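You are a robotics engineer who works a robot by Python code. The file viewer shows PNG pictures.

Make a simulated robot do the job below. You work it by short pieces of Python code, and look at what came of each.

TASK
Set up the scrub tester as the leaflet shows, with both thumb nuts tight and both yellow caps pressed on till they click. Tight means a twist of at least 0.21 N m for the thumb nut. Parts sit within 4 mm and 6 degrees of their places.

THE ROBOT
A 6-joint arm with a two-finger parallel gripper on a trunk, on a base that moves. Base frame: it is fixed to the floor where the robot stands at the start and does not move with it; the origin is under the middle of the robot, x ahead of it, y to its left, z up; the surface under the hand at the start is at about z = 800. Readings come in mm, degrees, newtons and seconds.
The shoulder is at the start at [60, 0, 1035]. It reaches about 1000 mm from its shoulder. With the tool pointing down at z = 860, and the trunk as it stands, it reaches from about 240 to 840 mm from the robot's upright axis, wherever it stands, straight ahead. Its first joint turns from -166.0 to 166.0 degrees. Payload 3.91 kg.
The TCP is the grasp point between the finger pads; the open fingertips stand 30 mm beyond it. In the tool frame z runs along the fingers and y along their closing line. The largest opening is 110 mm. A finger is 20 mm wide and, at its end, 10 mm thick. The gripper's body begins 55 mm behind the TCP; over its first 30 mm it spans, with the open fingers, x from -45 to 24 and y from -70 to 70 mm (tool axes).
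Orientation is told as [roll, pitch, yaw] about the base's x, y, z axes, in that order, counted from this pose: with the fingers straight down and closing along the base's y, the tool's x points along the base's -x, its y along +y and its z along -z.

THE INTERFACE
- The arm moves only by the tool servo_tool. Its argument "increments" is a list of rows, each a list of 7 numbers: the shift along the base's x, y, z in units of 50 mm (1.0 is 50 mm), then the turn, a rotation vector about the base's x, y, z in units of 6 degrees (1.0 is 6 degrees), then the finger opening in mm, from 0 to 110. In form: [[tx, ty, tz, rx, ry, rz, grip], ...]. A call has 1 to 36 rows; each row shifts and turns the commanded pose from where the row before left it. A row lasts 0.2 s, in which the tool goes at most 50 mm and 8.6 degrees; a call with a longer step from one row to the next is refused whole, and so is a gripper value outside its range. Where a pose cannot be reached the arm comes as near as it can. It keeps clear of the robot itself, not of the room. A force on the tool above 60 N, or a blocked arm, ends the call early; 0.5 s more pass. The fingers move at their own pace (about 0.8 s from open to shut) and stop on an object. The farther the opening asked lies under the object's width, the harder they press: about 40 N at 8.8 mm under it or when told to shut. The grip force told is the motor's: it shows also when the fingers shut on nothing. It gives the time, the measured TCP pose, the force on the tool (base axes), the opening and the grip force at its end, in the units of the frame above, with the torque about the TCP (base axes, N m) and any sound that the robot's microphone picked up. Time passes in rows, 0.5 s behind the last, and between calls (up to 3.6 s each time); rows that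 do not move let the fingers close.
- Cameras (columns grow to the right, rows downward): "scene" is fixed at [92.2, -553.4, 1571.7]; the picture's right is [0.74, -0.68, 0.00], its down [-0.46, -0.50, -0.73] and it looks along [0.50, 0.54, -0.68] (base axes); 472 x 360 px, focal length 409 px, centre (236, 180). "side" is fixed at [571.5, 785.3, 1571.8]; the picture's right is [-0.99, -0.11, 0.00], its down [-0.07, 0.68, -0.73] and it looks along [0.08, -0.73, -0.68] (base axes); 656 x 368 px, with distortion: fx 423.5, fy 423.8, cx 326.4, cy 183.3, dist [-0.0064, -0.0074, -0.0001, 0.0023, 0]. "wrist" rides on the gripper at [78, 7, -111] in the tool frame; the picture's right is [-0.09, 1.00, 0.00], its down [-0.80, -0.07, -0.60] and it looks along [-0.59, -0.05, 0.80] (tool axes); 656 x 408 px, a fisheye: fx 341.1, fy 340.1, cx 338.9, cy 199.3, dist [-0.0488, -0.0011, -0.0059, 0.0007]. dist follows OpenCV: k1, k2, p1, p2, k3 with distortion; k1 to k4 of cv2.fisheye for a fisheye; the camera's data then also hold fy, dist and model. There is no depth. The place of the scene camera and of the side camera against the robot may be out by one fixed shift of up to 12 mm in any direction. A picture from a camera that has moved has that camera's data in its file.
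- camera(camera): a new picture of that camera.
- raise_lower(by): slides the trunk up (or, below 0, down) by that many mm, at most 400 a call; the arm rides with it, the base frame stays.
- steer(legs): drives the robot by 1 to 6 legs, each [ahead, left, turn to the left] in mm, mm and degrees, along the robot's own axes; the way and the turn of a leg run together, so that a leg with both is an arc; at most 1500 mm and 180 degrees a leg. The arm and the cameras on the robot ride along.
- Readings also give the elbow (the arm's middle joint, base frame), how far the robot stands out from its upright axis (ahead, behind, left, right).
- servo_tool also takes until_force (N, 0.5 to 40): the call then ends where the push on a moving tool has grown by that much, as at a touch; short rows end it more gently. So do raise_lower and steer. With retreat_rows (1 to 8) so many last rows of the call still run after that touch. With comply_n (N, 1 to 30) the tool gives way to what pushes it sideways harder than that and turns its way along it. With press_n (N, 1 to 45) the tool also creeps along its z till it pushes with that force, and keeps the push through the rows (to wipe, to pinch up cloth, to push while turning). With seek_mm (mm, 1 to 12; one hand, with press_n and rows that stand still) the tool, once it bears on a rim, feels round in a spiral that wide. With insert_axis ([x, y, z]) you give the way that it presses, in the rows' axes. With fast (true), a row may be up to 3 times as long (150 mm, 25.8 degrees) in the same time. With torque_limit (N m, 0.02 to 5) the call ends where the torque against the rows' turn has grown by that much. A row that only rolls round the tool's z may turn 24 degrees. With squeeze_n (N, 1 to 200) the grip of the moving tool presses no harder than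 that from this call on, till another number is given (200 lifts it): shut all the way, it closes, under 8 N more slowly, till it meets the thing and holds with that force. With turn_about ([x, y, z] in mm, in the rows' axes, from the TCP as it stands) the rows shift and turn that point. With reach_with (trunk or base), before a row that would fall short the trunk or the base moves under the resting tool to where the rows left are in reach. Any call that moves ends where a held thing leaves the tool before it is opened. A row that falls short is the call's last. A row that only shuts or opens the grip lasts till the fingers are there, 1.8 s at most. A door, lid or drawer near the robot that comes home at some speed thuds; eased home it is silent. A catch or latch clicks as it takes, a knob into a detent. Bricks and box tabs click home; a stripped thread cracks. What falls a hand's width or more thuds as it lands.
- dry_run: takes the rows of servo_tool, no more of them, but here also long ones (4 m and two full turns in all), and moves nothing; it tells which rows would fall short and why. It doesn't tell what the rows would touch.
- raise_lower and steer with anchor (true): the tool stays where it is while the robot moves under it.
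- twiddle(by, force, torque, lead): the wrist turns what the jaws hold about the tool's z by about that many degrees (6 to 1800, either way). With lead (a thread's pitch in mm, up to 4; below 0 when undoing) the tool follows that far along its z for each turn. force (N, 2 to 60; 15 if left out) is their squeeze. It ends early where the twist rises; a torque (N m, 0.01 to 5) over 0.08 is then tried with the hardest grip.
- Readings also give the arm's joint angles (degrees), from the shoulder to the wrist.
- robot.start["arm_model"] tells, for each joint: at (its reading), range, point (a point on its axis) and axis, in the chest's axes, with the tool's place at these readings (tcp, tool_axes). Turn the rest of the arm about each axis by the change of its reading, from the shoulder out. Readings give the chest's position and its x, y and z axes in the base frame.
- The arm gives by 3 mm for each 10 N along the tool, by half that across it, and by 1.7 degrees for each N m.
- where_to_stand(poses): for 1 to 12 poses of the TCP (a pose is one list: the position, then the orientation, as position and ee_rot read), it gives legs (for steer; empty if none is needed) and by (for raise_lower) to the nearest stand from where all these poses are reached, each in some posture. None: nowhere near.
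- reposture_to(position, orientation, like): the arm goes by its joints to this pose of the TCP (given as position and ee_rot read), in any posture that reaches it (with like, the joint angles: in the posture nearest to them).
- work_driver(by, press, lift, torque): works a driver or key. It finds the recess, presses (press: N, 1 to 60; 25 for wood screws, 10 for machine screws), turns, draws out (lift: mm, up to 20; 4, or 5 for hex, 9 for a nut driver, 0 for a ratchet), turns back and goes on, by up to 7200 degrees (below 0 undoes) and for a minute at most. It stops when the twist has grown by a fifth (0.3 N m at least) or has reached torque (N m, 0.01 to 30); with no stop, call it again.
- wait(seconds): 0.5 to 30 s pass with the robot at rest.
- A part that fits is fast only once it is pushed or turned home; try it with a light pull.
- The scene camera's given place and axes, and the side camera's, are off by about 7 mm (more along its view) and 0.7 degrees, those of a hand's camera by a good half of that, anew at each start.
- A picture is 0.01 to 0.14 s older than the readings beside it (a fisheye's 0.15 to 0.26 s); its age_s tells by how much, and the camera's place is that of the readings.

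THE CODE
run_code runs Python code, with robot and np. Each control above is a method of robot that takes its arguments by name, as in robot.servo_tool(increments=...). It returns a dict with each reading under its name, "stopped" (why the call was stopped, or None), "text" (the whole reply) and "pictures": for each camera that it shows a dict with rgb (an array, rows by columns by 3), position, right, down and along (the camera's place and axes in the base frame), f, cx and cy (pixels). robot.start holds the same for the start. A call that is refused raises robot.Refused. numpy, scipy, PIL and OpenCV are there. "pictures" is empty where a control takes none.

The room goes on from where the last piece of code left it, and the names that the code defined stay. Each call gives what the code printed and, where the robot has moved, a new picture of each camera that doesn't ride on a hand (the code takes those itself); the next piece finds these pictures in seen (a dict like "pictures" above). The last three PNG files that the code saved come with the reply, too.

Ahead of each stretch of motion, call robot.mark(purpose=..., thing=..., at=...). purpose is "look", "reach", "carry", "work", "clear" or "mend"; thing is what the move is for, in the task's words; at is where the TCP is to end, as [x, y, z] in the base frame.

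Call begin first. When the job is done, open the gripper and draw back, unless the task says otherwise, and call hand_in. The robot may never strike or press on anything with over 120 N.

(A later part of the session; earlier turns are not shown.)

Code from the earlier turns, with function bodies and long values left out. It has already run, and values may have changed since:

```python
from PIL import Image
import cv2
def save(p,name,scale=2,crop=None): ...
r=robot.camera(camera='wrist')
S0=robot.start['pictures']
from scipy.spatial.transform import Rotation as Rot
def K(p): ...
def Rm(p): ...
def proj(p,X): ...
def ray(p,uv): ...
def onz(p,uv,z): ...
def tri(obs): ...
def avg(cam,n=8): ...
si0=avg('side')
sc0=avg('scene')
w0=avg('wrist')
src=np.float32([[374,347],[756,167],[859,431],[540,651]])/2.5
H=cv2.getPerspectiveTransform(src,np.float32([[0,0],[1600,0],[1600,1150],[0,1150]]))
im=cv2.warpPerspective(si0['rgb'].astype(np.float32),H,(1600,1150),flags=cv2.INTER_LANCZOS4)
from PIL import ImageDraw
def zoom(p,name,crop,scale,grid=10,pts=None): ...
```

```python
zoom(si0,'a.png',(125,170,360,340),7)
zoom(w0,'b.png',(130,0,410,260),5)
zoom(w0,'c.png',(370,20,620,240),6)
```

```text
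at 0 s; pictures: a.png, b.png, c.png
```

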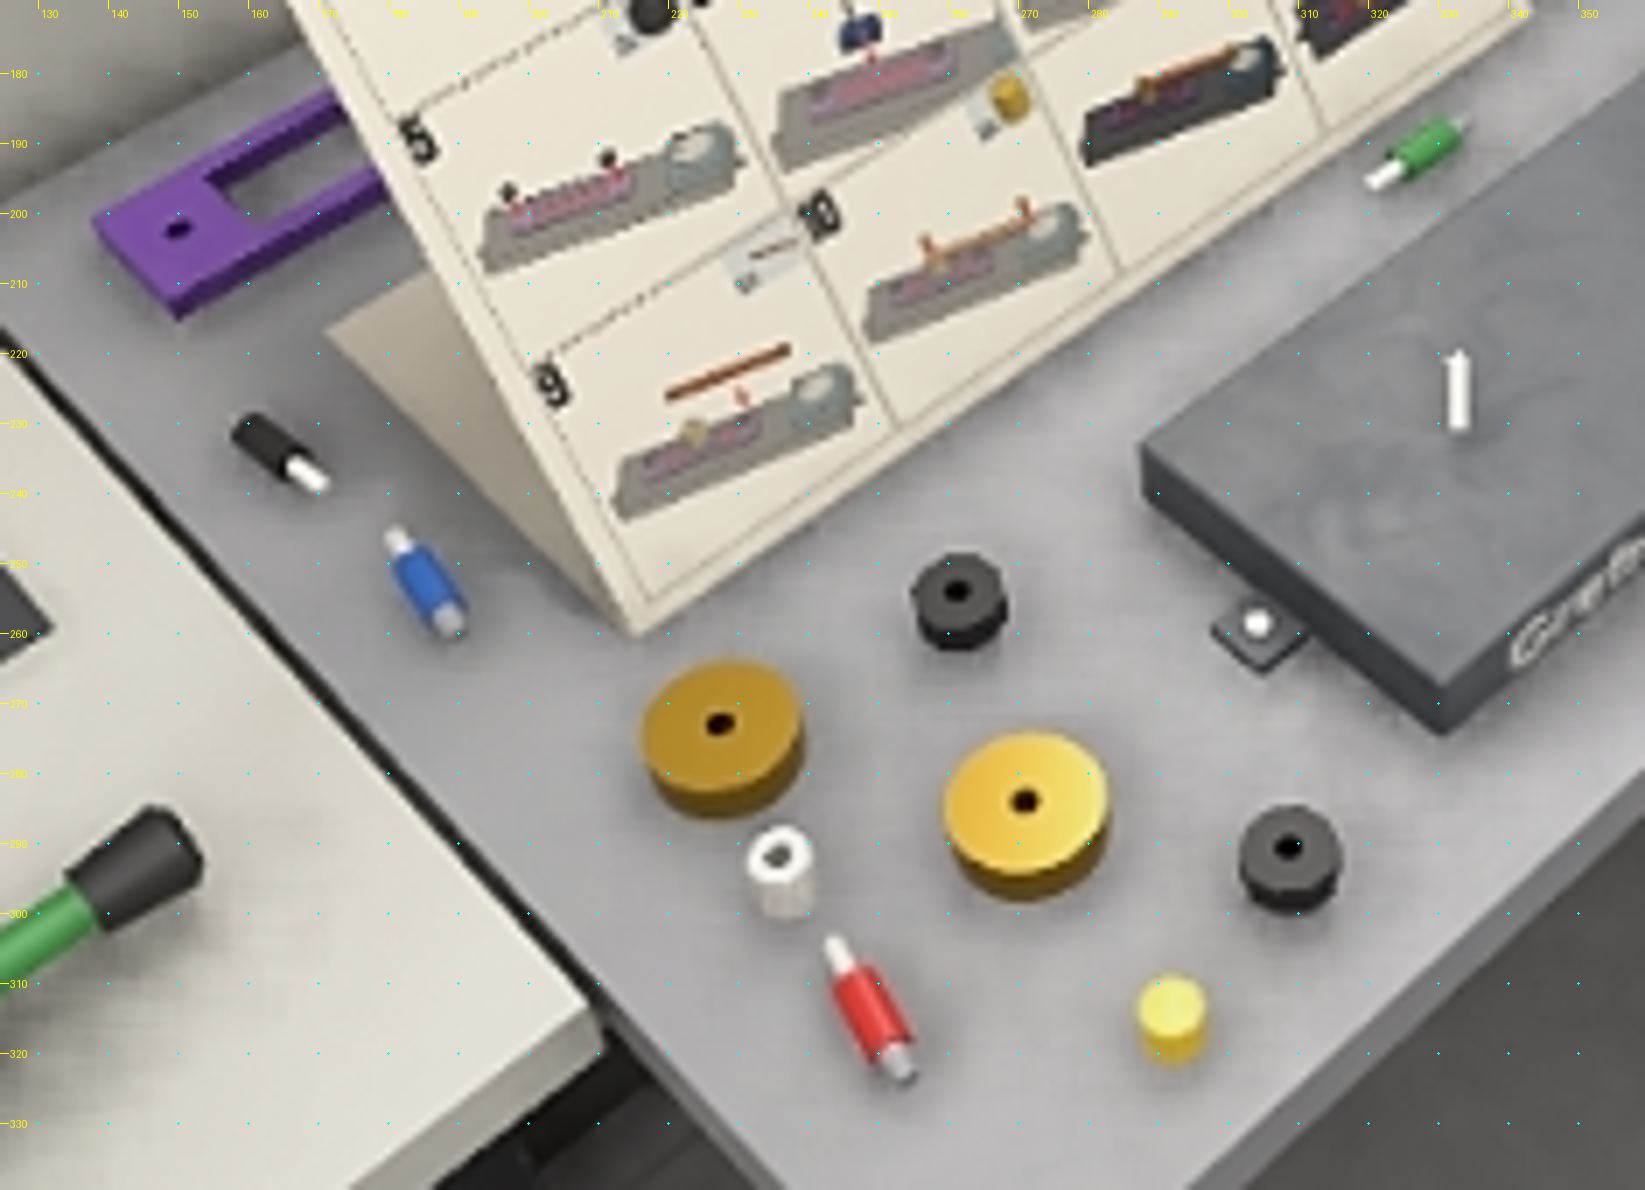

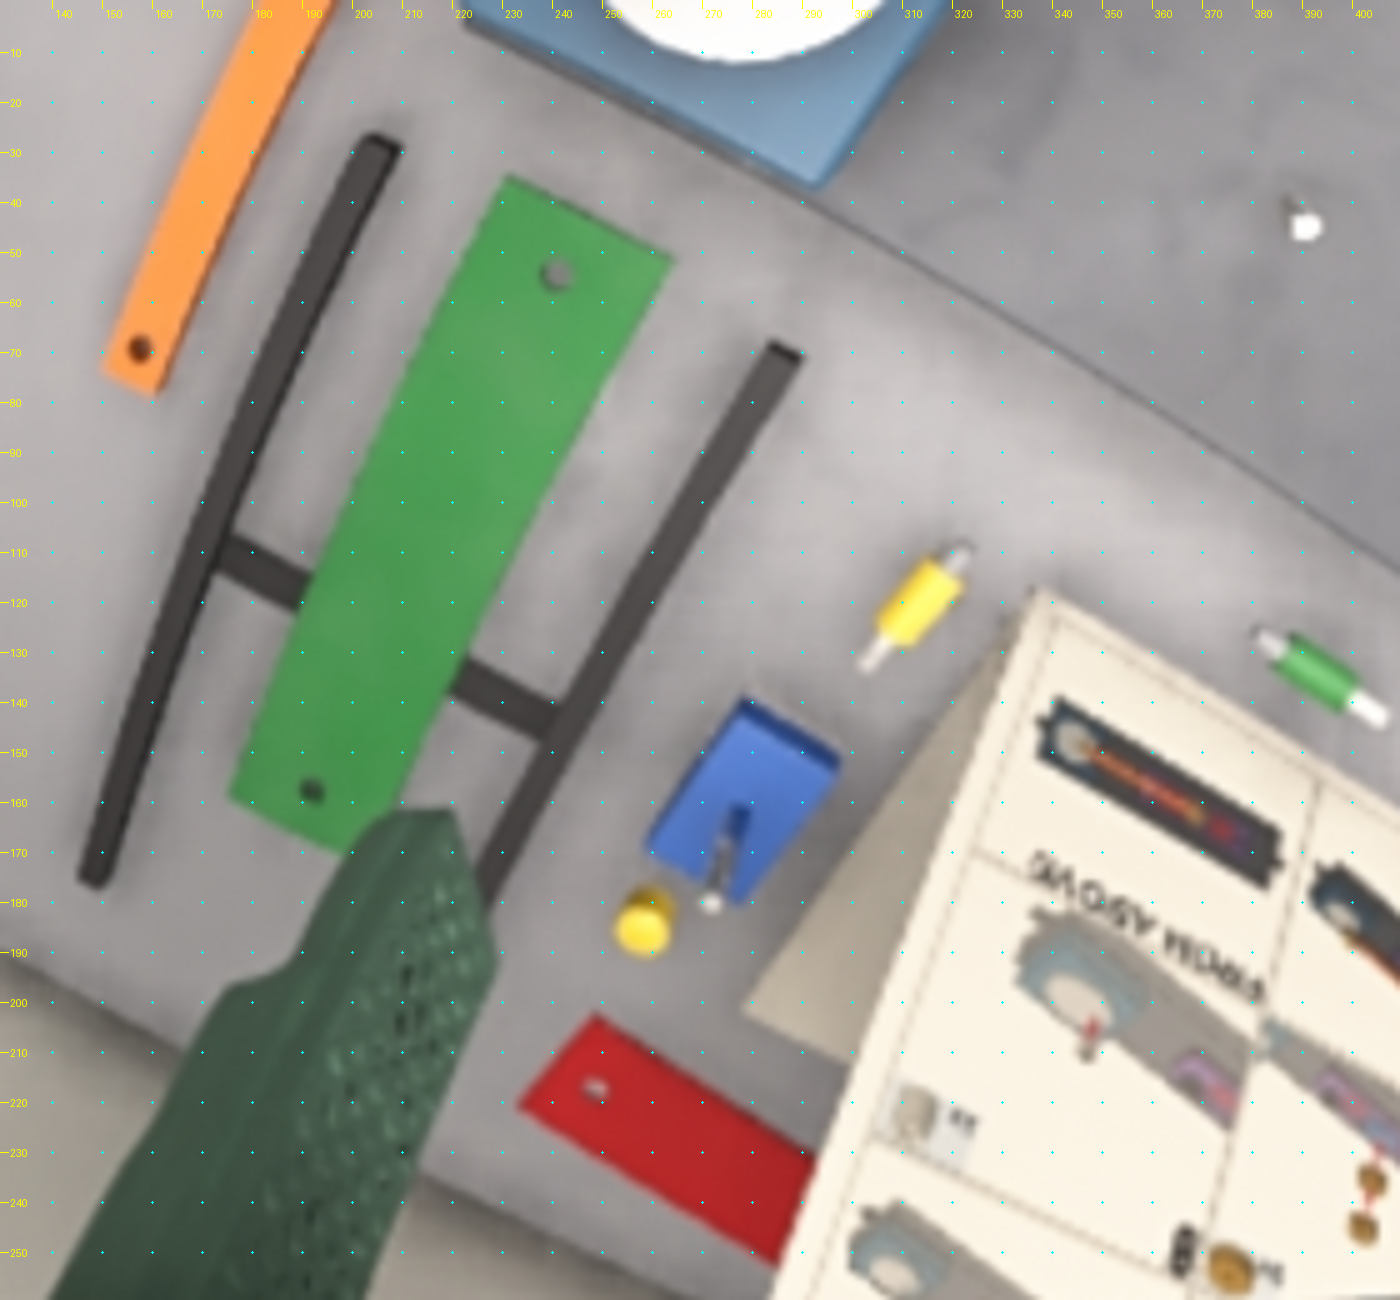

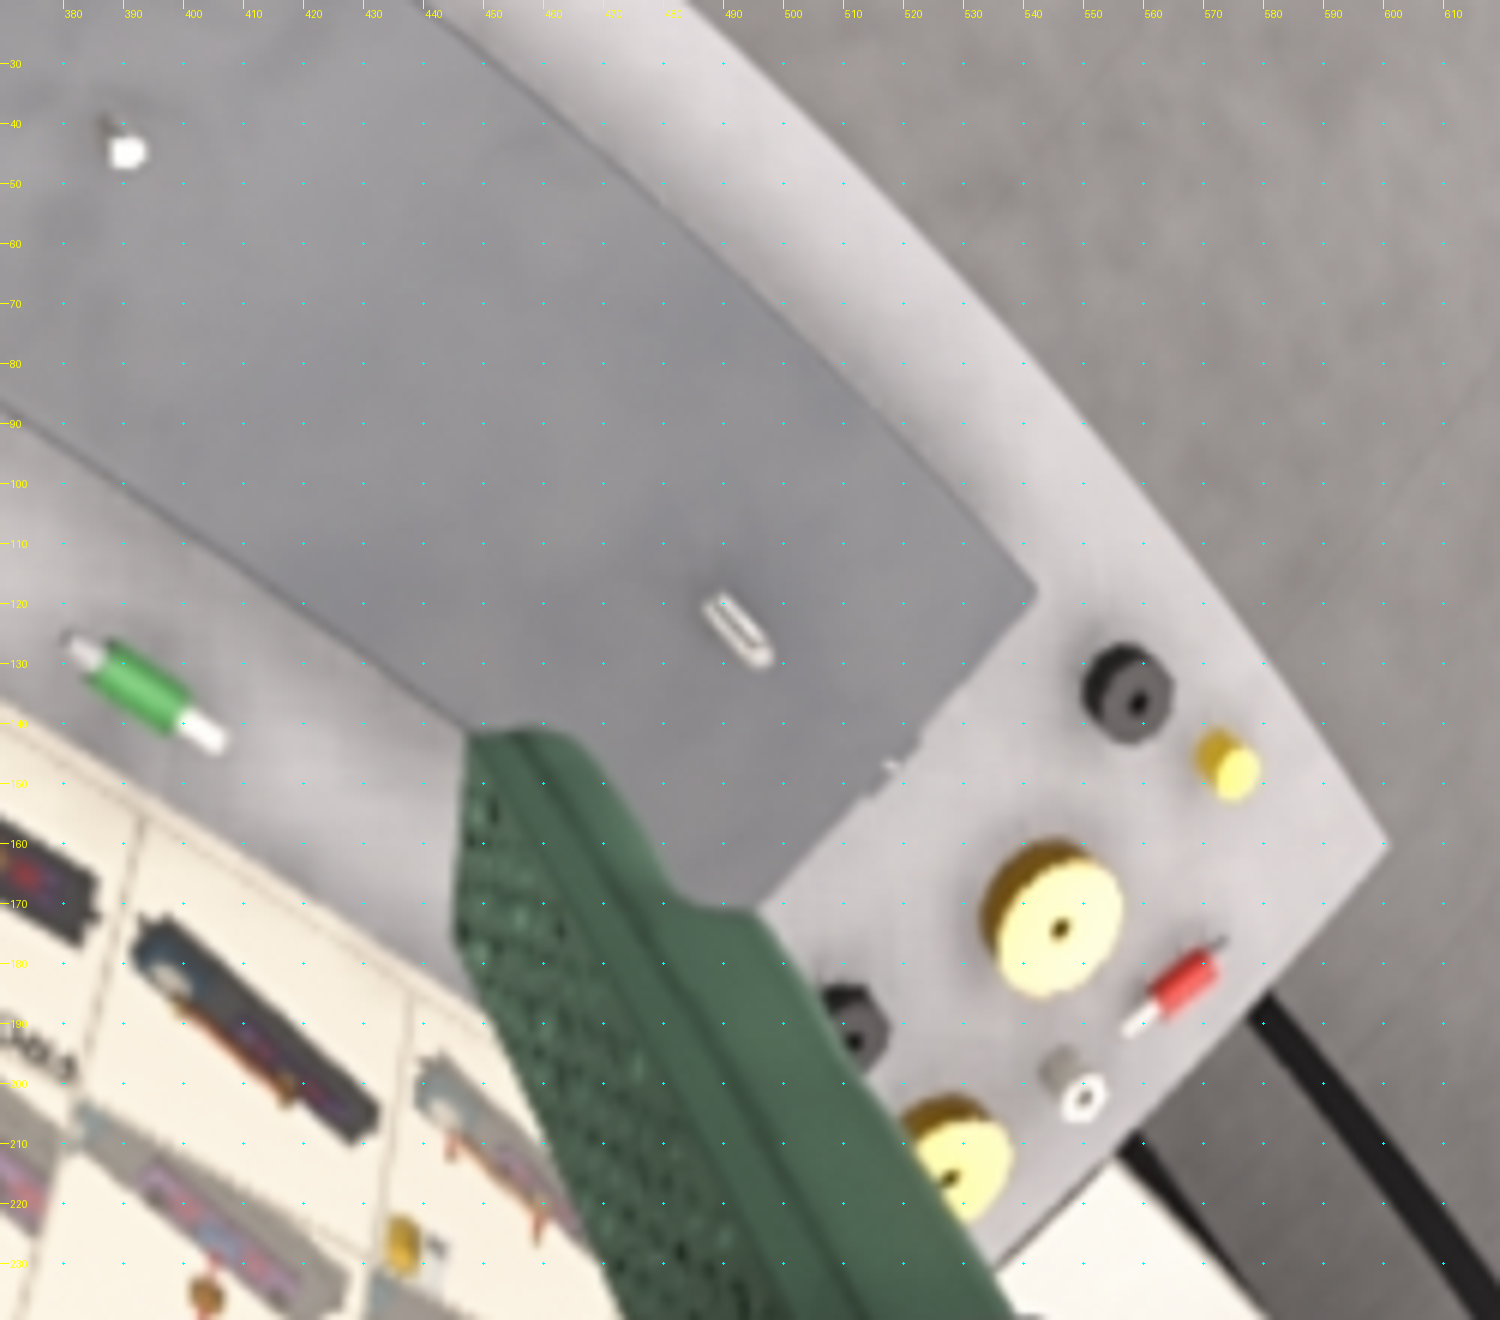

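```python
from scipy.optimize import least_squares
R0=np.diag([-1.,1,-1])
def toolR(e): return Rot.from_euler('xyz',e,degrees=True).as_matrix()@R0
PICS={'sc':dict(sc0,cam='scene'),'si':dict(si0,cam='side'),'w0':dict(w0,cam='wrist')}
OBS={}
def ob(pic,**kw):
    for k,v in kw.items(): OBS[(pic,k)]=np.array(v,float)
ob('sc',G1=(272,267),G2=(361.7,260.3),Gc1=(261.7,257.7),Gc2=(264.7,279.6),Gc3=(366.8,249.5),Gc4=(374.5,270.6),O1=(202.7,321),O2=(321,312.8),SA=(210.2,199.7),SAb=(210.3,208.7),CP=(211,229.5),CPb=(211.3,242.4),R1=(370.5,212.3),capA=(340.2,216.2),SP=(317.7,199.7),
 SB=(208,146.5),SBb=(208.2,155.7),N1=(183.7,129),N2=(230.7,125.2),W1=(206.3,120),W2=(233.2,110.5),SPC=(216.5,107),capB=(180.5,119.2),TC=(170.5,104.7))
ob('si',G1=(385.9,145.3),G2=(336.6,117.9),O2=(388.8,117.6),SA=(388.3,178.9),SAb=(387.5,186.9),CP=(422.6,138.6),CPb=(421.1,150.7),Gc1=(385.3,153.4),Gc2=(397.4,144.6),Gc3=(325.9,119.6),Gc4=(338.2,112.1),
 SB=(332.9,220.5),SBb=(332.8,230.2),N1=(308.5,290.5),N2=(261.2,253.9),W1=(270.9,283.9),W2=(227.4,272.8),SPC=(235.6,291.6),capB=(291.8,313.1))
ob('w0',G1=(240.9,54.3),G2=(191.9,157.7),O2=(157.5,69.3),SA=(390.7,44.7),R1=(248.7,216.9),capA=(257.9,185.7),SP=(271.7,179.9),Gc1=(264.7,51.5),Gc2=(231.1,34.5),Gc4=(175.1,158.7),
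 SB=(496.3,128.7),N1=(559.2,136.7),N2=(512,193),W1=(546.3,174.3),W2=(527.8,215.8),SPC=(550.3,202.5),capB=(575.7,148.5),TC=(601.2,160.5))
CAL={'scene':np.zeros(6),'side':np.zeros(6),'wrist':np.zeros(6)}
def corr(p,c=None):
    if c is None: c=CAL[p['cam']]
    M=Rm(p); q=dict(p); q['position']=p['position']+M.T@c[:3]
    M2=Rot.from_rotvec(np.radians(c[3:])).as_matrix()@M
    q['right'],q['down'],q['along']=M2; return q
PT={}; PRI=[]
def bundle(show=True):
    names=sorted({k for _,k in OBS if sum(1 for (_,k2) in OBS if k2==k)>=2})
    x0=list(CAL['scene'])+list(CAL['side'])+list(CAL['wrist'])
    for n in names: x0+=list(tri([(corr(PICS[p]),uv) for (p,k),uv in OBS.items() if k==n])[0])
    idx={n:i for i,n in enumerate(names)}
    by={p:[k for (p2,k) in OBS if p2==p and k in idx] for p in PICS}
    def res(x,det=False):
        c={'scene':x[:6],'side':x[6:12],'wrist':x[12:18]}; P=x[18:].reshape(-1,3); r=[];D={}
        for p,ks in by.items():
            if not ks: continue
            e=proj(corr(PICS[p],c[PICS[p]['cam']]),P[[idx[k] for k in ks]])-np.array([OBS[(p,k)] for k in ks])
            r+=list(e.ravel()/(0.6 if PICS[p]['cam']=='wrist' else 0.4))
            for k,ee in zip(ks,e): D[(p,k)]=ee
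        r+=list(x[:6]/[8,8,10,.6,.6,.6])+list(x[6:12]/[8,8,10,.6,.6,.6])+list(x[12:18]/[2.5,2.5,3,.35,.35,.35])
        Q={n:P[i] for n,i in idx.items()}
        for f in PRI: r+=list(np.atleast_1d(f(Q,c)))
        return D if det else np.array(r)
    s=least_squares(res,x0,loss='soft_l1')
    x=s.x; CAL.update({'scene':x[:6],'side':x[6:12],'wrist':x[12:18]})
    D=res(x,True)
    for n,i in idx.items():
        PT[n]=x[18:].reshape(-1,3)[i]
        if show is True or (show and n in show): print(n,PT[n],' '.join(f"{p}:{np.round(e,1)}" for (p,k),e in D.items() if k==n))
    print(CAL)
bundle()
```

```text
CP [ 426.76 -125.38  908.9 ] sc:[-0.  0.] si:[-0. -0.]
CPb [ 424.84 -126.21  868.45] sc:[-0.  0.] si:[-0.1 -0. ]
G1 [ 511.85 -227.57  801.59] sc:[ 0.1 -0. ] si:[0.3 0.1] w0:[-0.   0.2]
G2 [ 670.94 -352.34  804.92] sc:[ 0.1 -0. ] si:[ 0. -0.] w0:[ 0.1 -0.2]
Gc1 [ 514.09 -192.75  798.44] sc:[-0.2 -0.1] si:[-0.1  0.1] w0:[-0.4  0.1]
Gc2 [ 478.3  -238.07  798.9 ] sc:[ 0.1 -0.1] si:[0.  0.1] w0:[-0.1 -0.1]
Gc3 [ 705.12 -342.33  803.39] sc:[-0.1  0.1] si:[-0.2 -0.2]
Gc4 [ 668.82 -387.07  804.53] sc:[0. 0.] si:[ 0.  -0.1] w0:[ 0.1 -0. ]
N1 [670.41 297.89 813.27] sc:[ 0.1 -0.1] si:[0. 0.] w0:[-0.  -0.2]
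N2 [789.06 215.44 813.77] sc:[-0.1 -0.1] si:[0.1 0.1] w0:[-0.3  0.1]
O2 [ 504.05 -370.95  804.06] sc:[ 0.1 -0.1] si:[0.1 0.1] w0:[-0.  -0.1]
R1 [ 812.07 -281.43  800.38] sc:[-0.1  0.1] w0:[-0.   0.3]
SA [510.77 -19.49 855.84] sc:[-0.1  0.3] si:[-0.2 -0.2] w0:[ 0.2 -0. ]
SAb [509.44 -20.22 826.69] sc:[ 0. -0.] si:[0. 0.]
SB [635.21 137.49 857.4 ] sc:[-0.   0.3] si:[ 0.  -0.1] w0:[0.2 0.3]
SBb [635.22 138.59 824.99] sc:[ 0. -0.] si:[0. 0.]
SP [ 690.65 -199.39  869.12] sc:[ 0.1 -0.1] w0:[ 0.  -0.3]
SPC [819.88 318.3  815.85] sc:[-0.   0.1] si:[0.1 0. ] w0:[-0.   0.4]
TC [734.82 457.82 794.89] sc:[0.1 0. ] w0:[ 0.2 -0.1]
W1 [752.13 289.18 811.7 ] sc:[-0.1  0.1] si:[-0.1 -0. ] w0:[ 0.1 -0. ]
W2 [851.56 271.57 811.64] sc:[ 0.1 -0. ] si:[-0. -0.] w0:[ 0.  -0.1]
capA [ 735.99 -242.78  811.98] sc:[ 0. -0.] w0:[ 0. -0.]
capB [697.   350.92 809.74] sc:[-0.1 -0.2] si:[-0. -0.] w0:[-0.3 -0.2]
{'scene': array([ 4.17,  6.06,  6.23,  0.56, -0.25,  0.13]), 'side': array([-3.84, -1.16, -0.95, -0.17,  0.36, -0.12]), 'wrist': array([ 0.25, -0.2 , -1.07, -0.1 , -0.04, -0.01])}
at 0 s; pictures: none, as the robot has not moved
```

```python
def C(n): return corr(PICS[n])
U=PT['SB']-PT['SA']; U[2]=0; print(np.linalg.norm(U)); U/=np.linalg.norm(U); V=np.array([U[1],-U[0],0]); ORG=(PT['SA']+PT['SB'])/2; ORG[2]=0
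print(U,V,ORG,np.degrees(np.arctan2(U[1],U[0])))
def T(X): X=np.array(X)-ORG; return np.stack([X@U,X@V,X[...,2]],-1)
def B(u,v,z): return ORG+u*U+v*V+np.array([0,0,z])
for k in PT: print(k,T(PT[k]))
sc=C('sc'); si=C('si')
for n,a,b in [('leafTL',(916/3-.5,105/3-.5),(374/2.5-.5,347/2.5-.5)),('leafTR',(345.7,119.7),(756/2.5-.5,167/2.5-.5)),('leafBR',(267.3,209),(343.4,171.2))]:
    X,e=tri([(sc,a),(si,b)]); print(n,X,T(X),e)
for n,p,uv,z in [('leafBL',si,(215.5,260),797),('foot back R',sc,(342,205.7),798),('foot back L',si,(170.7,216.8),798),('R1',sc,(370.5,212.3),800),('R2',sc,(358.5,160.3),800),
 ('Rc',sc,(359.5,218),800),('Rc',sc,(383.5,218.7),800),('Rc',sc,(347.5,155.7),800),('Rc',sc,(367.7,156),800),
 ('P1',sc,(346.5,143.8),807),('P2',si,(150.1,202.2),807),('Pc',sc,(337.7,148),807),('Pc',sc,(358,147.6),807),('Pc',si,(137.6,200.7),807),('Pc',si,(148.5,211.5),807),
 ('back edge',sc,(345,98),797),('back edge',sc,(399,202),797),('back edge',sc,(424,252),797),('front',sc,(162,225),797),
 ('rail1',sc,(262,240),808),('rail1',sc,(389,232.5),808),('rail2',sc,(269.7,293.7),808),('rail2',sc,(413,284.5),808),('O1',sc,(202.7,321),803),
 ('sled',sc,(300.7,208.7),817),('sled',sc,(326,208),817),('sled',sc,(328,219),817),('sled',sc,(302.5,220),817),
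 ('ypin',sc,(278,216),803),('gpin',sc,(253,184),803),('rpin',si,(243.5,304),803),('rpin',si,(253.5,322),803),('bpin',si,(185,253),803),
 ('disc',sc,(212,252),868),('base',si,(287.5,233.3),824),('base',si,(330.5,267),824)]:
    X=onz(p,uv,z); print(n,X,T(X))
print('robot',T([0,0,0]),T([60,0,1035]))
def ortho(p,z,ur,vr,s=2):
    us=np.arange(ur[1],ur[0],-1/s); vs=np.arange(vr[1],vr[0],-1/s)
    uu,vv=np.meshgrid(us,vs); X=ORG+uu.reshape(-1,1)*U+vv.reshape(-1,1)*V+[0,0,z]
    m=proj(p,X).reshape(*uu.shape,2).astype(np.float32)
    a=cv2.remap(np.asarray(p['rgb'],np.float32),m[...,0],m[...,1],cv2.INTER_CUBIC)
    return np.clip(a,0,255).astype(np.uint8)
def osave(p,z,ur,vr,name,s=2,g=50,pts=None):
    im=Image.fromarray(ortho(p,z,ur,vr,s)); d=ImageDraw.Draw(im)
    for u in range(int(np.ceil(ur[0]/g))*g,int(ur[1]),g):
        X=(ur[1]-u)*s; d.text((X+2,2),str(u),fill=(255,255,0))
        for v in range(int(np.ceil(vr[0]/g))*g,int(vr[1]),g):
            Y=(vr[1]-v)*s; d.ellipse([X-1,Y-1,X+1,Y+1],fill=(0,255,255)); d.text((2,Y),str(v),fill=(255,255,0))
    if pts is not None:
        for u,v in pts:
            X=(ur[1]-u)*s;Y=(vr[1]-v)*s; d.line([X-5,Y,X+5,Y],fill=(255,0,255)); d.line([X,Y-5,X,Y+5],fill=(255,0,255))
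    im.save(name)
osave(sc,800,(-480,460),(-140,480),'a.png',1.6); osave(si,800,(-480,460),(-140,480),'b.png',1.6)
```

```text
200.31086139802974
[0.62 0.78 0.  ] [ 0.78 -0.62  0.  ] [572.99  59.     0.  ] 51.59682852475094
CP [-235.33   -0.06  908.9 ]
CPb [-237.17   -1.05  868.45]
G1 [-262.55  130.1   801.59]
G2 [-261.5   332.29  804.92]
Gc1 [-233.87  110.23  798.44]
Gc2 [-291.62  110.33  798.9 ]
Gc3 [-232.43  352.85  803.39]
Gc4 [-290.04  352.19  804.53]
N1 [247.73 -72.06 813.27]
N2 [256.82  72.15 813.77]
O2 [-379.76  213.05  804.06]
R1 [-118.27  398.83  800.38]
SA [-100.16   -0.    855.84]
SAb [-101.56   -0.59  826.69]
SB [100.16  -0.   857.4 ]
SBb [101.03  -0.67 824.99]
SP [-129.4   252.72  869.12]
SPC [356.57  32.4  815.85]
TC [ 413.06 -120.93  794.89]
W1 [291.66  -2.6  811.7 ]
W2 [339.63  86.26 811.64]
capA [-135.24  315.2   811.98]
capB [305.81 -84.15 809.74]
leafTL [1008.96  140.77 1063.15] [ 334.9   290.85 1063.15] [array([ 0.1, -0.2]), array([0.2, 0.2])]
leafTR [ 748.01 -191.32 1064.11] [ -87.44  292.66 1064.11] [array([-0.3,  0.3]), array([-0.2, -0.3])]
leafBR [628.92 -99.31 801.14] [-89.32 142.17 801.14] [array([-0.,  0.]), array([-0., -0.])]
leafBL [893.5 230.6 797. ] [333.58 144.58 797.  ]
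foot back R [ 780.28 -218.32  798.  ] [-88.56 334.71 798.  ]
foot back L [1044.9   113.71  798.  ] [336.03 335.83 798.  ]
R1 [ 812.91 -281.24  800.  ] [-117.6   399.37  800.  ]
R2 [ 958.15 -143.45  800.  ] [ 80.61 427.6  800.  ]
Rc [ 776.61 -273.69  800.  ] [-134.22  366.23  800.  ]
Rc [ 818.54 -315.14  800.  ] [-140.67  424.84  800.  ]
Rc [ 951.67 -109.9   800.  ] [102.87 401.68 800.  ]
Rc [ 993.9  -150.24  800.  ] [ 97.49 459.82 800.  ]
P1 [986.79 -79.04 807.  ] [148.87 410.03 807.  ]
P2 [1111.57   78.05  807.  ] [349.49 410.23 807.  ]
Pc [951.4  -73.52 807.  ] [131.22 378.87 807.  ]
Pc [ 997.08 -112.64  807.  ] [128.94 438.97 807.  ]
Pc [1146.14   76.2   807.  ] [369.51 438.47 807.  ]
Pc [1102.04  109.97  807.  ] [368.58 382.93 807.  ]
back edge [1203.84   83.85  797.  ] [411.36 478.94 797.  ]
back edge [ 900.67 -309.48  797.  ] [-85.22 485.69 797.  ]
back edge [ 802.05 -433.8   797.  ] [-243.89  485.63  797.  ]
front [404.53  39.65 797.  ] [-119.81 -119.99  797.  ]
rail1 [ 545.04 -163.07  808.  ] [-191.39  116.05  808.  ]
rail1 [ 782.95 -350.58  808.  ] [-190.55  418.96  808.  ]
rail2 [ 456.94 -272.61  808.  ] [-331.96  115.05  808.  ]
rail2 [ 696.64 -462.73  808.  ] [-332.05  420.99  808.  ]
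O1 [ 317.65 -223.2   803.  ] [-379.77  -24.79  803.  ]
sled [ 679.56 -163.85  817.  ] [-108.44  221.95  817.  ]
sled [ 727.64 -204.64  817.  ] [-110.54  284.96  817.  ]
sled [ 702.57 -230.45  817.  ] [-146.34  281.35  817.  ]
sled [ 654.7  -190.96  817.  ] [-145.13  219.31  817.  ]
ypin [ 630.41 -134.63  803.  ] [-116.07  165.28  803.  ]
gpin [664.45 -11.56 803.  ] [  1.52 115.5  803.  ]
rpin [800.26 337.3  803.  ] [359.27   5.23 803.  ]
rpin [770.41 374.58 803.  ] [369.94 -41.33 803.  ]
bpin [966.66 223.13 803.  ] [373.17 206.55 803.  ]
disc [ 410.09 -146.07  868.  ] [-261.9    -0.27  868.  ]
base [738.75 158.03 824.  ] [180.57  68.38 824.  ]
base [630.18 241.79 824.  ] [178.77 -68.73 824.  ]
robot [-402.17 -412.38    0.  ] [-364.9  -365.36 1035.  ]
at 0 s; pictures: a.png, b.png
```

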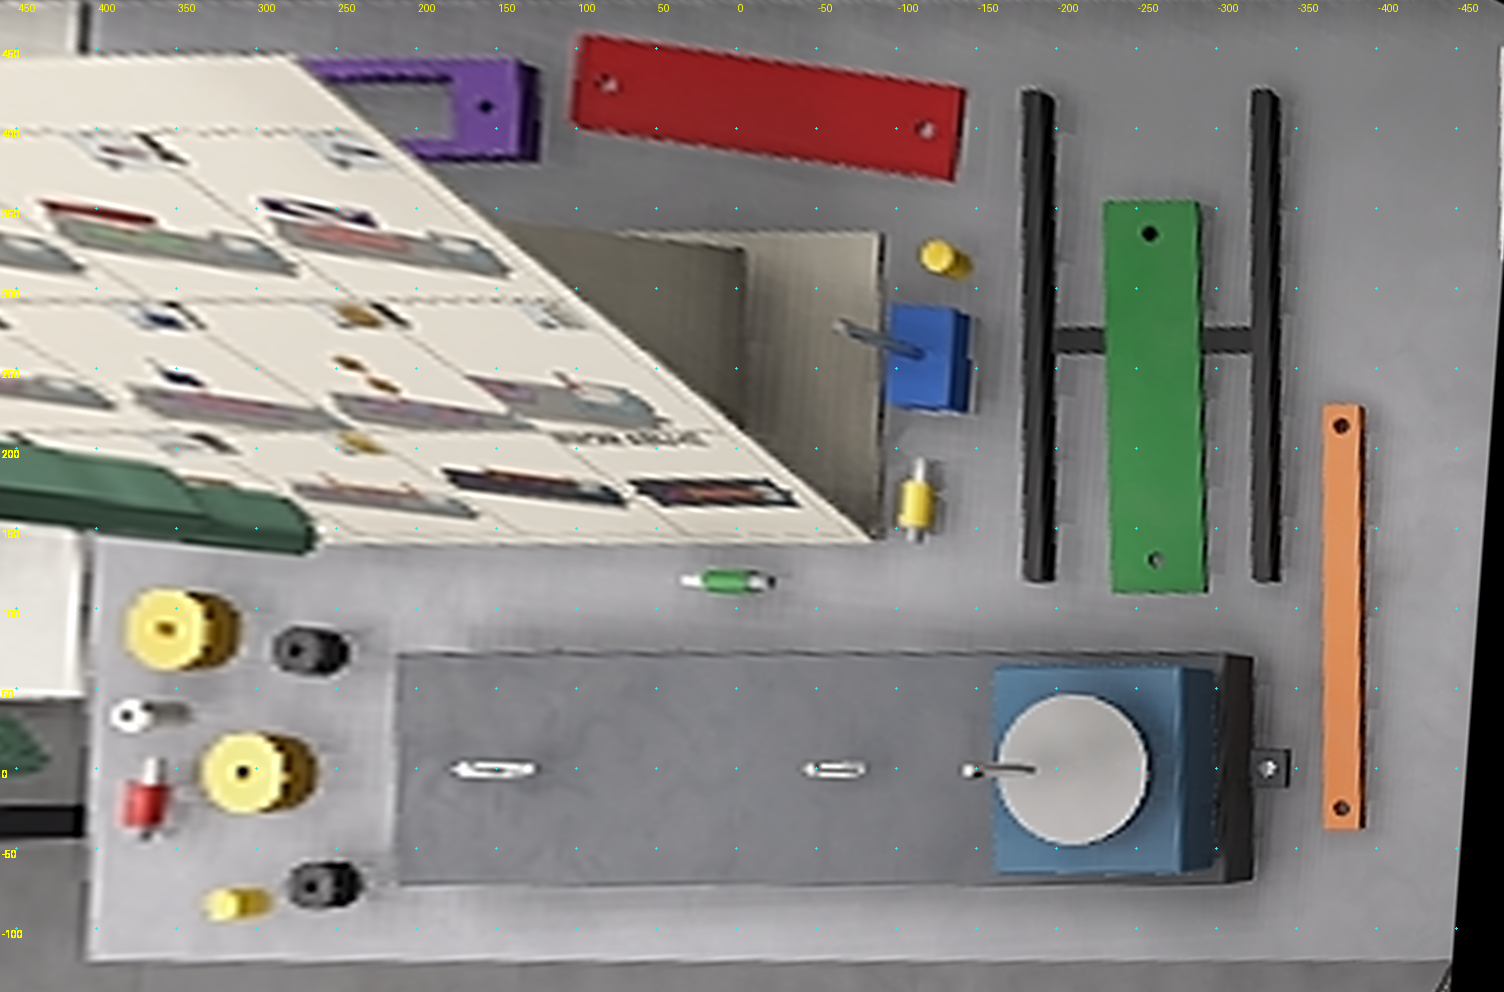

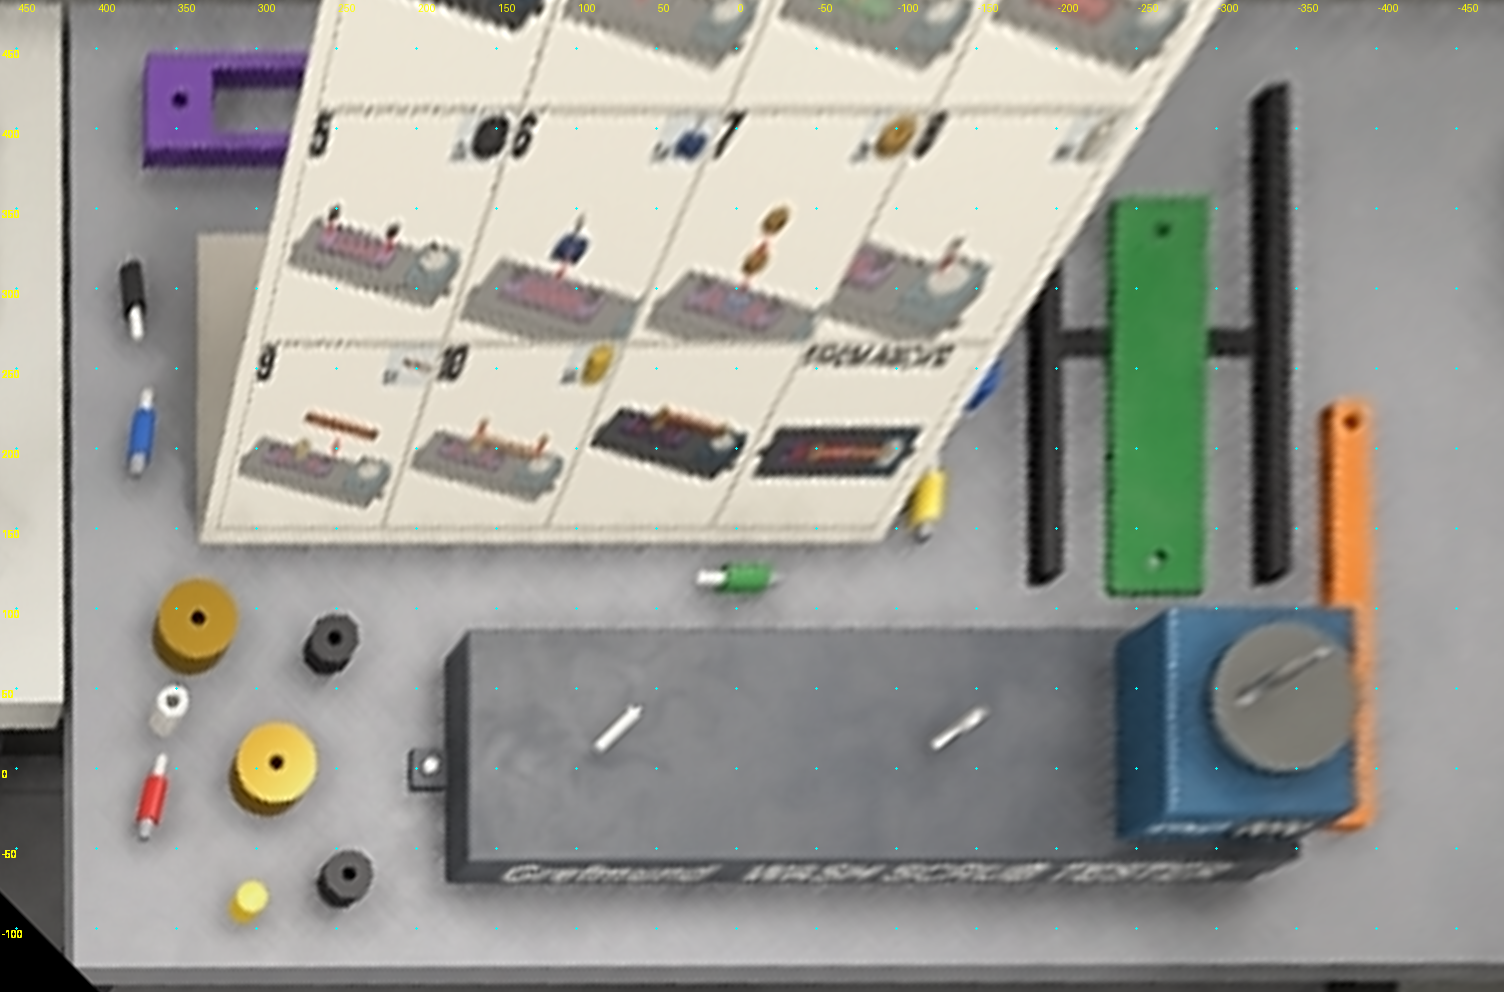

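```python
def gam(p,g=0.6):
    q=dict(p); q['rgb']=255*(np.clip(p['rgb'],0,255)/255.)**g; return q
zoom(gam(si0),'a.png',(370,0,656,368),4,20)
zoom(gam(sc0),'b.png',(0,130,200,360),5,20)
zoom(gam(sc0),'c.png',(160,0,360,135),8,10)
```

```text
at 0 s; pictures: a.png, b.png, c.png
```

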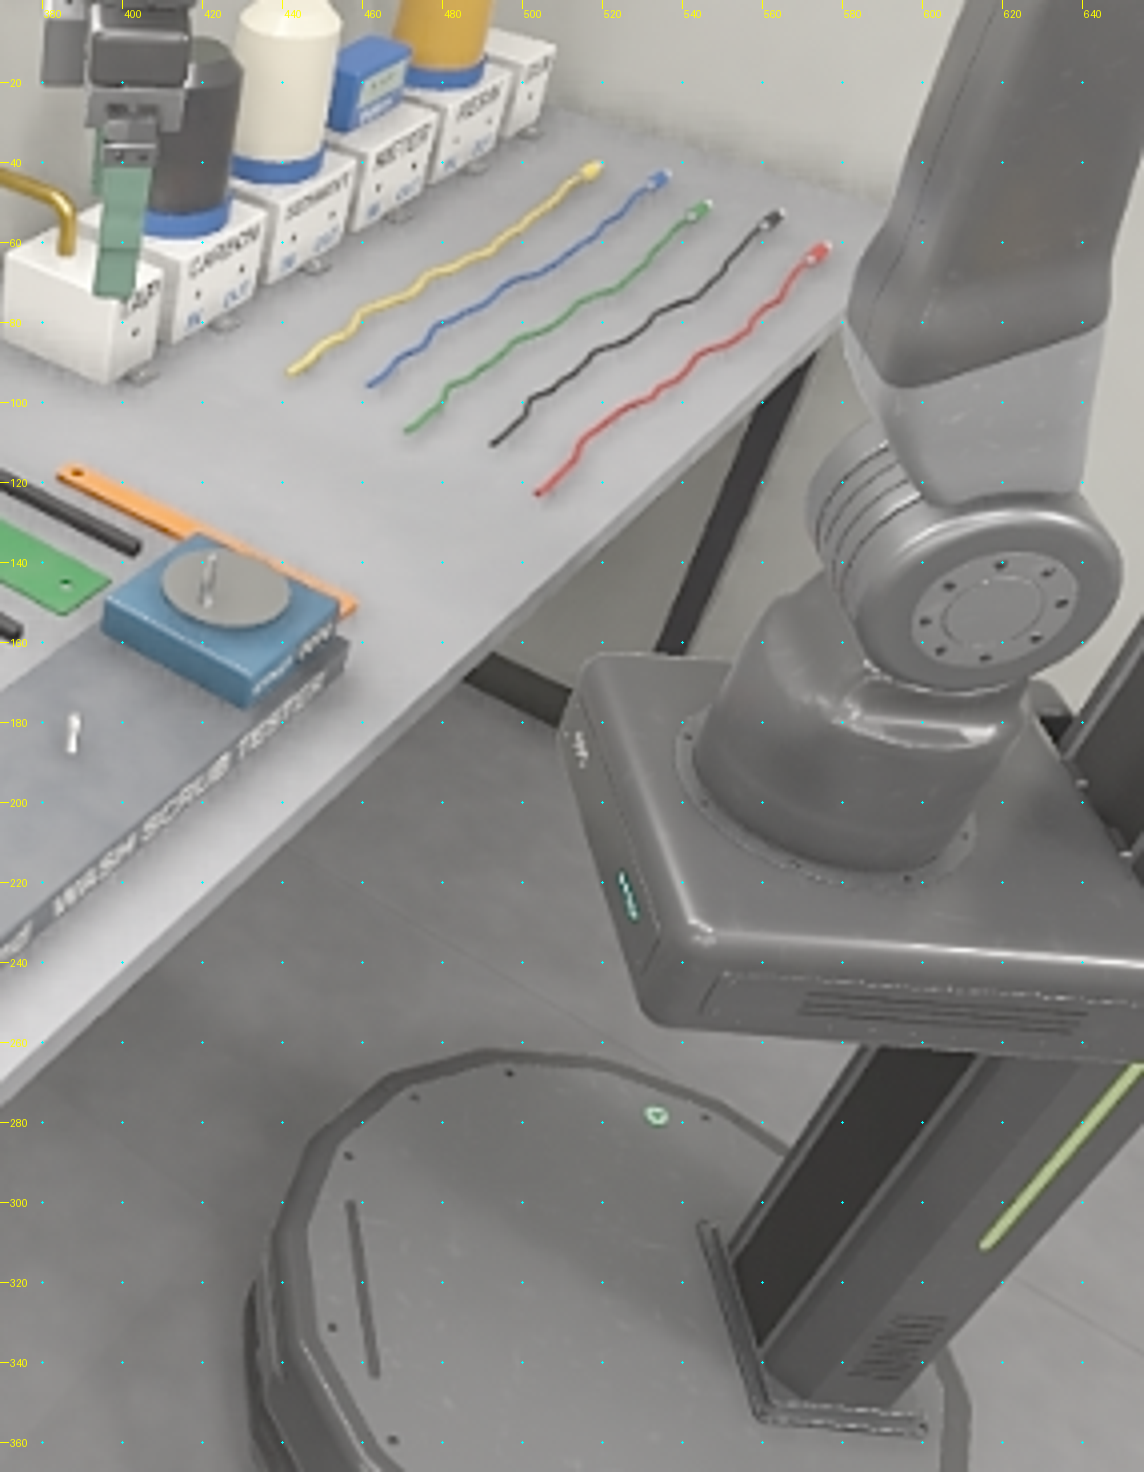

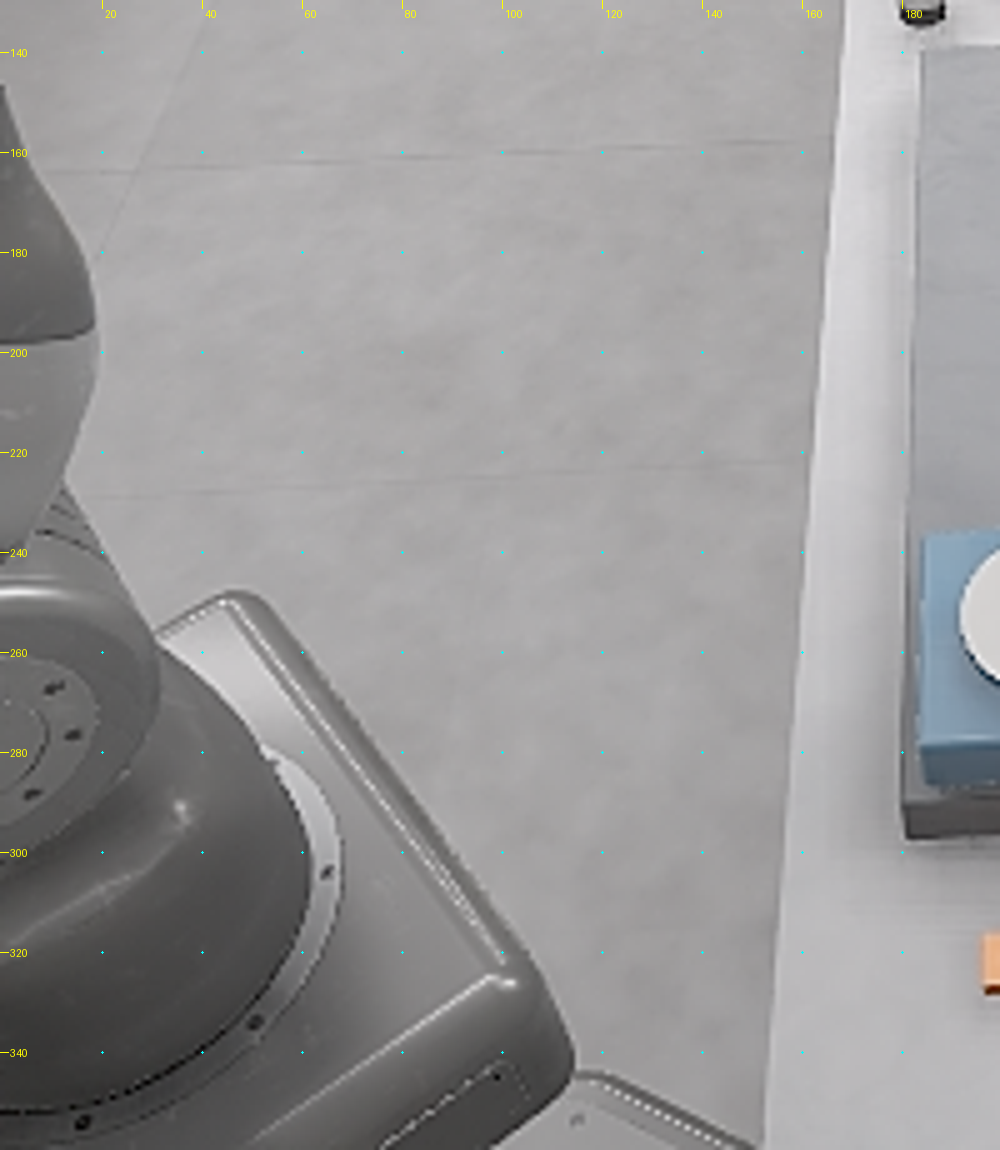

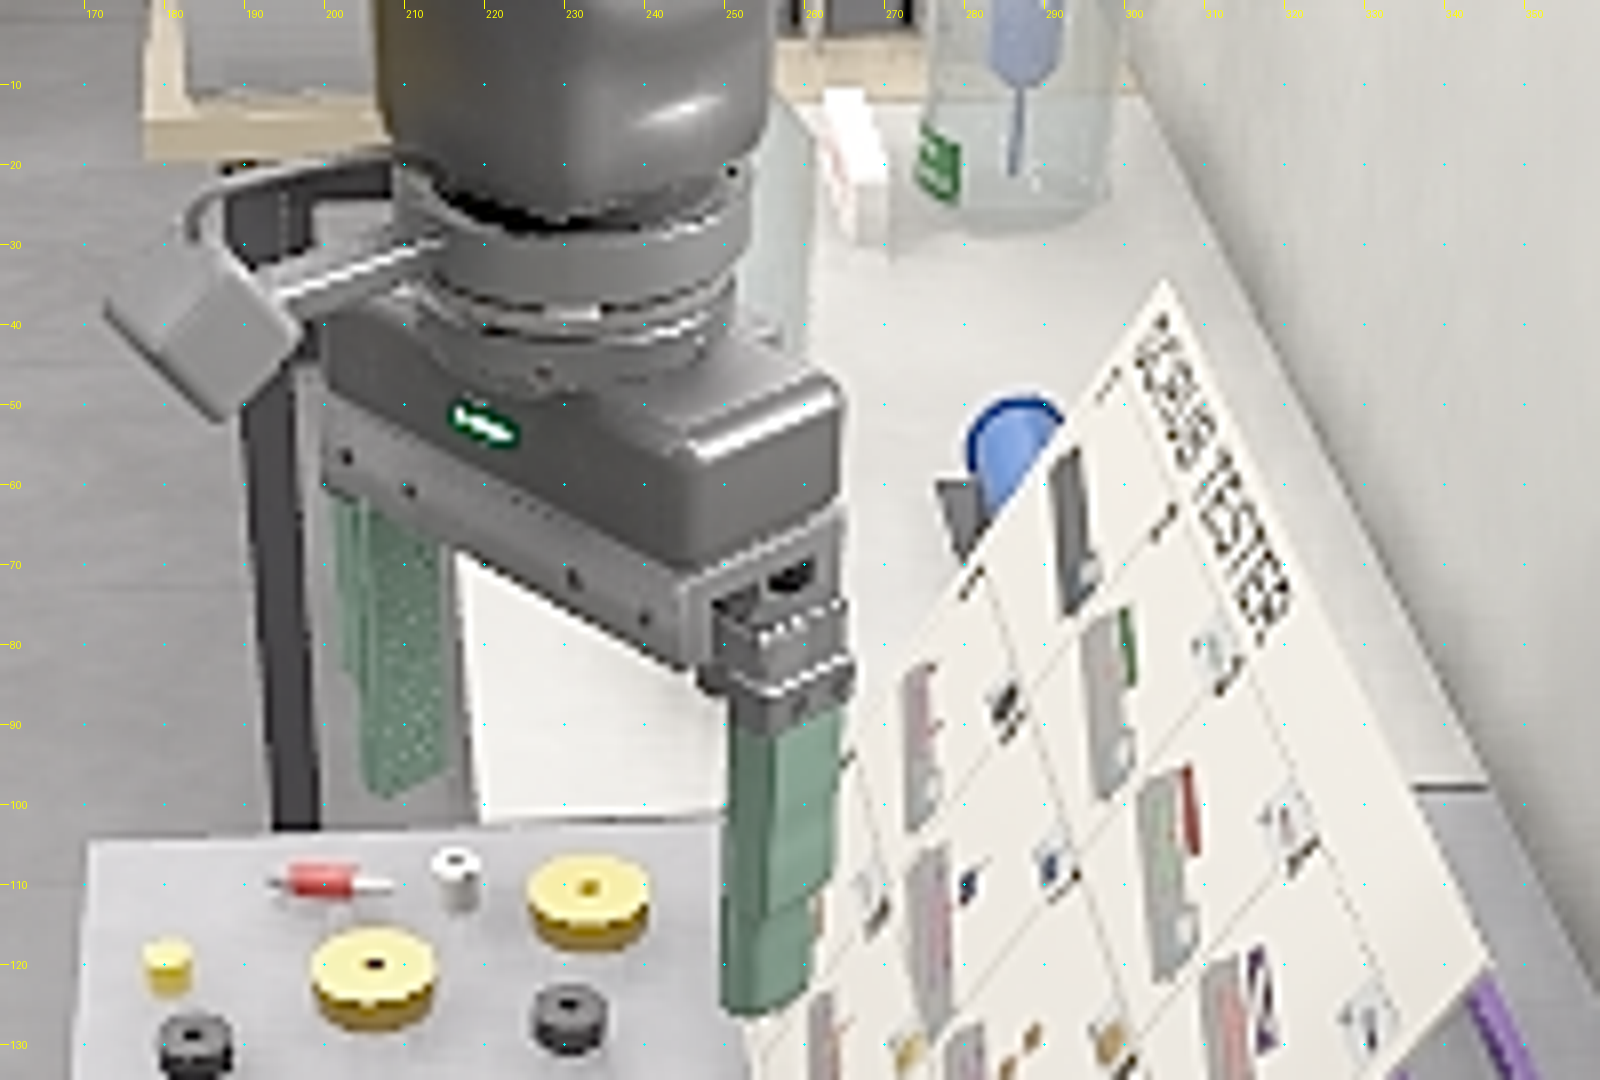

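```python
print(tri([(sc,(46,249.5)),(si,(545,233))]),tri([(sc,(101,326)),(si,(518,165))]))
def onplane(p,uv,n,d0):
    d=ray(p,uv)[0]; n=np.array(n,float); t=(d0-p['position']@n)/(d@n); return p['position']+t*d
for uv in [(535,256),(600,261),(640,264)]: print('bottom',onplane(si,uv,[0,1,0],135))
print('column',onz(si,(562,352),200),onz(si,(562,352),250),onz(si,(547,307),200),onz(si,(547,307),250))
AM=robot.start['arm_model']
AT=np.array(AM['at']);PP=np.array(AM['point']);AX=np.array(AM['axis']);RG=np.array(AM['range']); JI=[0,1,3,4,5,6]
def fk(q,ch=(0.6,-0.3,1033.6,0)):
    R=Rot.from_euler('z',ch[3],degrees=True).as_matrix(); t=np.array(ch[:3],float); pts=[];frames=[]
    for j in range(7):
        if j!=2:
            Rj=Rot.from_rotvec(AX[j]/np.linalg.norm(AX[j])*np.radians(q[j]-AT[j])).as_matrix()
            t=t+R@(PP[j]-Rj@PP[j]); R=R@Rj
        pts.append(R@PP[j]+t); frames.append((R.copy(),t.copy()))
    return R@np.array(AM['tcp'])+t, R@np.array(AM['tool_axes']).T, np.array(pts),frames
def ik(P,Rt,ch,q0=None):
    q=np.array(AT if q0 is None else q0,float)
    def f(x):
        q[JI]=x; p,R,_,_=fk(q,ch); return np.r_[p-P,300*Rot.from_matrix(R@Rt.T).as_rotvec()]
    s=least_squares(f,np.clip(q[JI],RG[JI,0]+.1,RG[JI,1]-.1),bounds=(RG[JI,0],RG[JI,1])); q[JI]=s.x
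    return q,np.linalg.norm(s.fun)
print(fk(AT)[:3])
# wall plane sweep
def wallimg(p,v,ur=(-600,100),zr=(830,1150),s=0.5):
    us=np.arange(ur[1],ur[0],-1/s); zs=np.arange(zr[1],zr[0],-1/s); uu,zz=np.meshgrid(us,zs)
    X=ORG+uu.reshape(-1,1)*U+v*V+zz.reshape(-1,1)*np.array([0,0,1])
    m=proj(p,X).reshape(*uu.shape,2).astype(np.float32)
    g=np.asarray(p['rgb'],np.float32).mean(2)
    return cv2.remap(g,m[...,0],m[...,1],cv2.INTER_LINEAR)
ims=[]
for p in (sc,si,C('w0')):
    a=wallimg(p,495,(-900,700),(780,1300),0.8); h=cv2.GaussianBlur(a,(0,0),2)-cv2.GaussianBlur(a,(0,0),14); ims.append(np.clip(128+h*40,0,255))
save(np.vstack(ims),'a.png',1)
```

```text
(array([160.55, 114.78, 844.73]), [array([-0.1,  0. ]), array([-0.1, -0. ])]) (array([ 164.  , -122.34,  843.21]), [array([ 2. , -0.6]), array([1.5, 0.3])])
bottom [168.45 135.   786.46]
bottom [ 25.46 135.   787.  ]
bottom [-61.23 135.   787.47]
column [-125.3   51.5  200. ] [-99.79  78.23 250.  ] [-120.79 -117.44  200.  ] [-95.45 -84.56 250.  ]
(array([ 510.2,  -85.5, 1171.6]), array([[-1., -0.,  0.],
       [-0.,  1., -0.],
       [-0., -0., -1.]]), array([[  59.9,   -0.2,  853.8],
       [  59.8,   -0.1, 1033.8],
       [ 103.5,   -2.1, 1155.1],
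       [ 158.4,   -4.5, 1455.3],
       [ 269.1,   -9.5, 1396.2],
       [ 510. ,  -85.5, 1376.6],
       [ 510.1,  -85.5, 1306.6]]))
at 0 s; pictures: a.png
```

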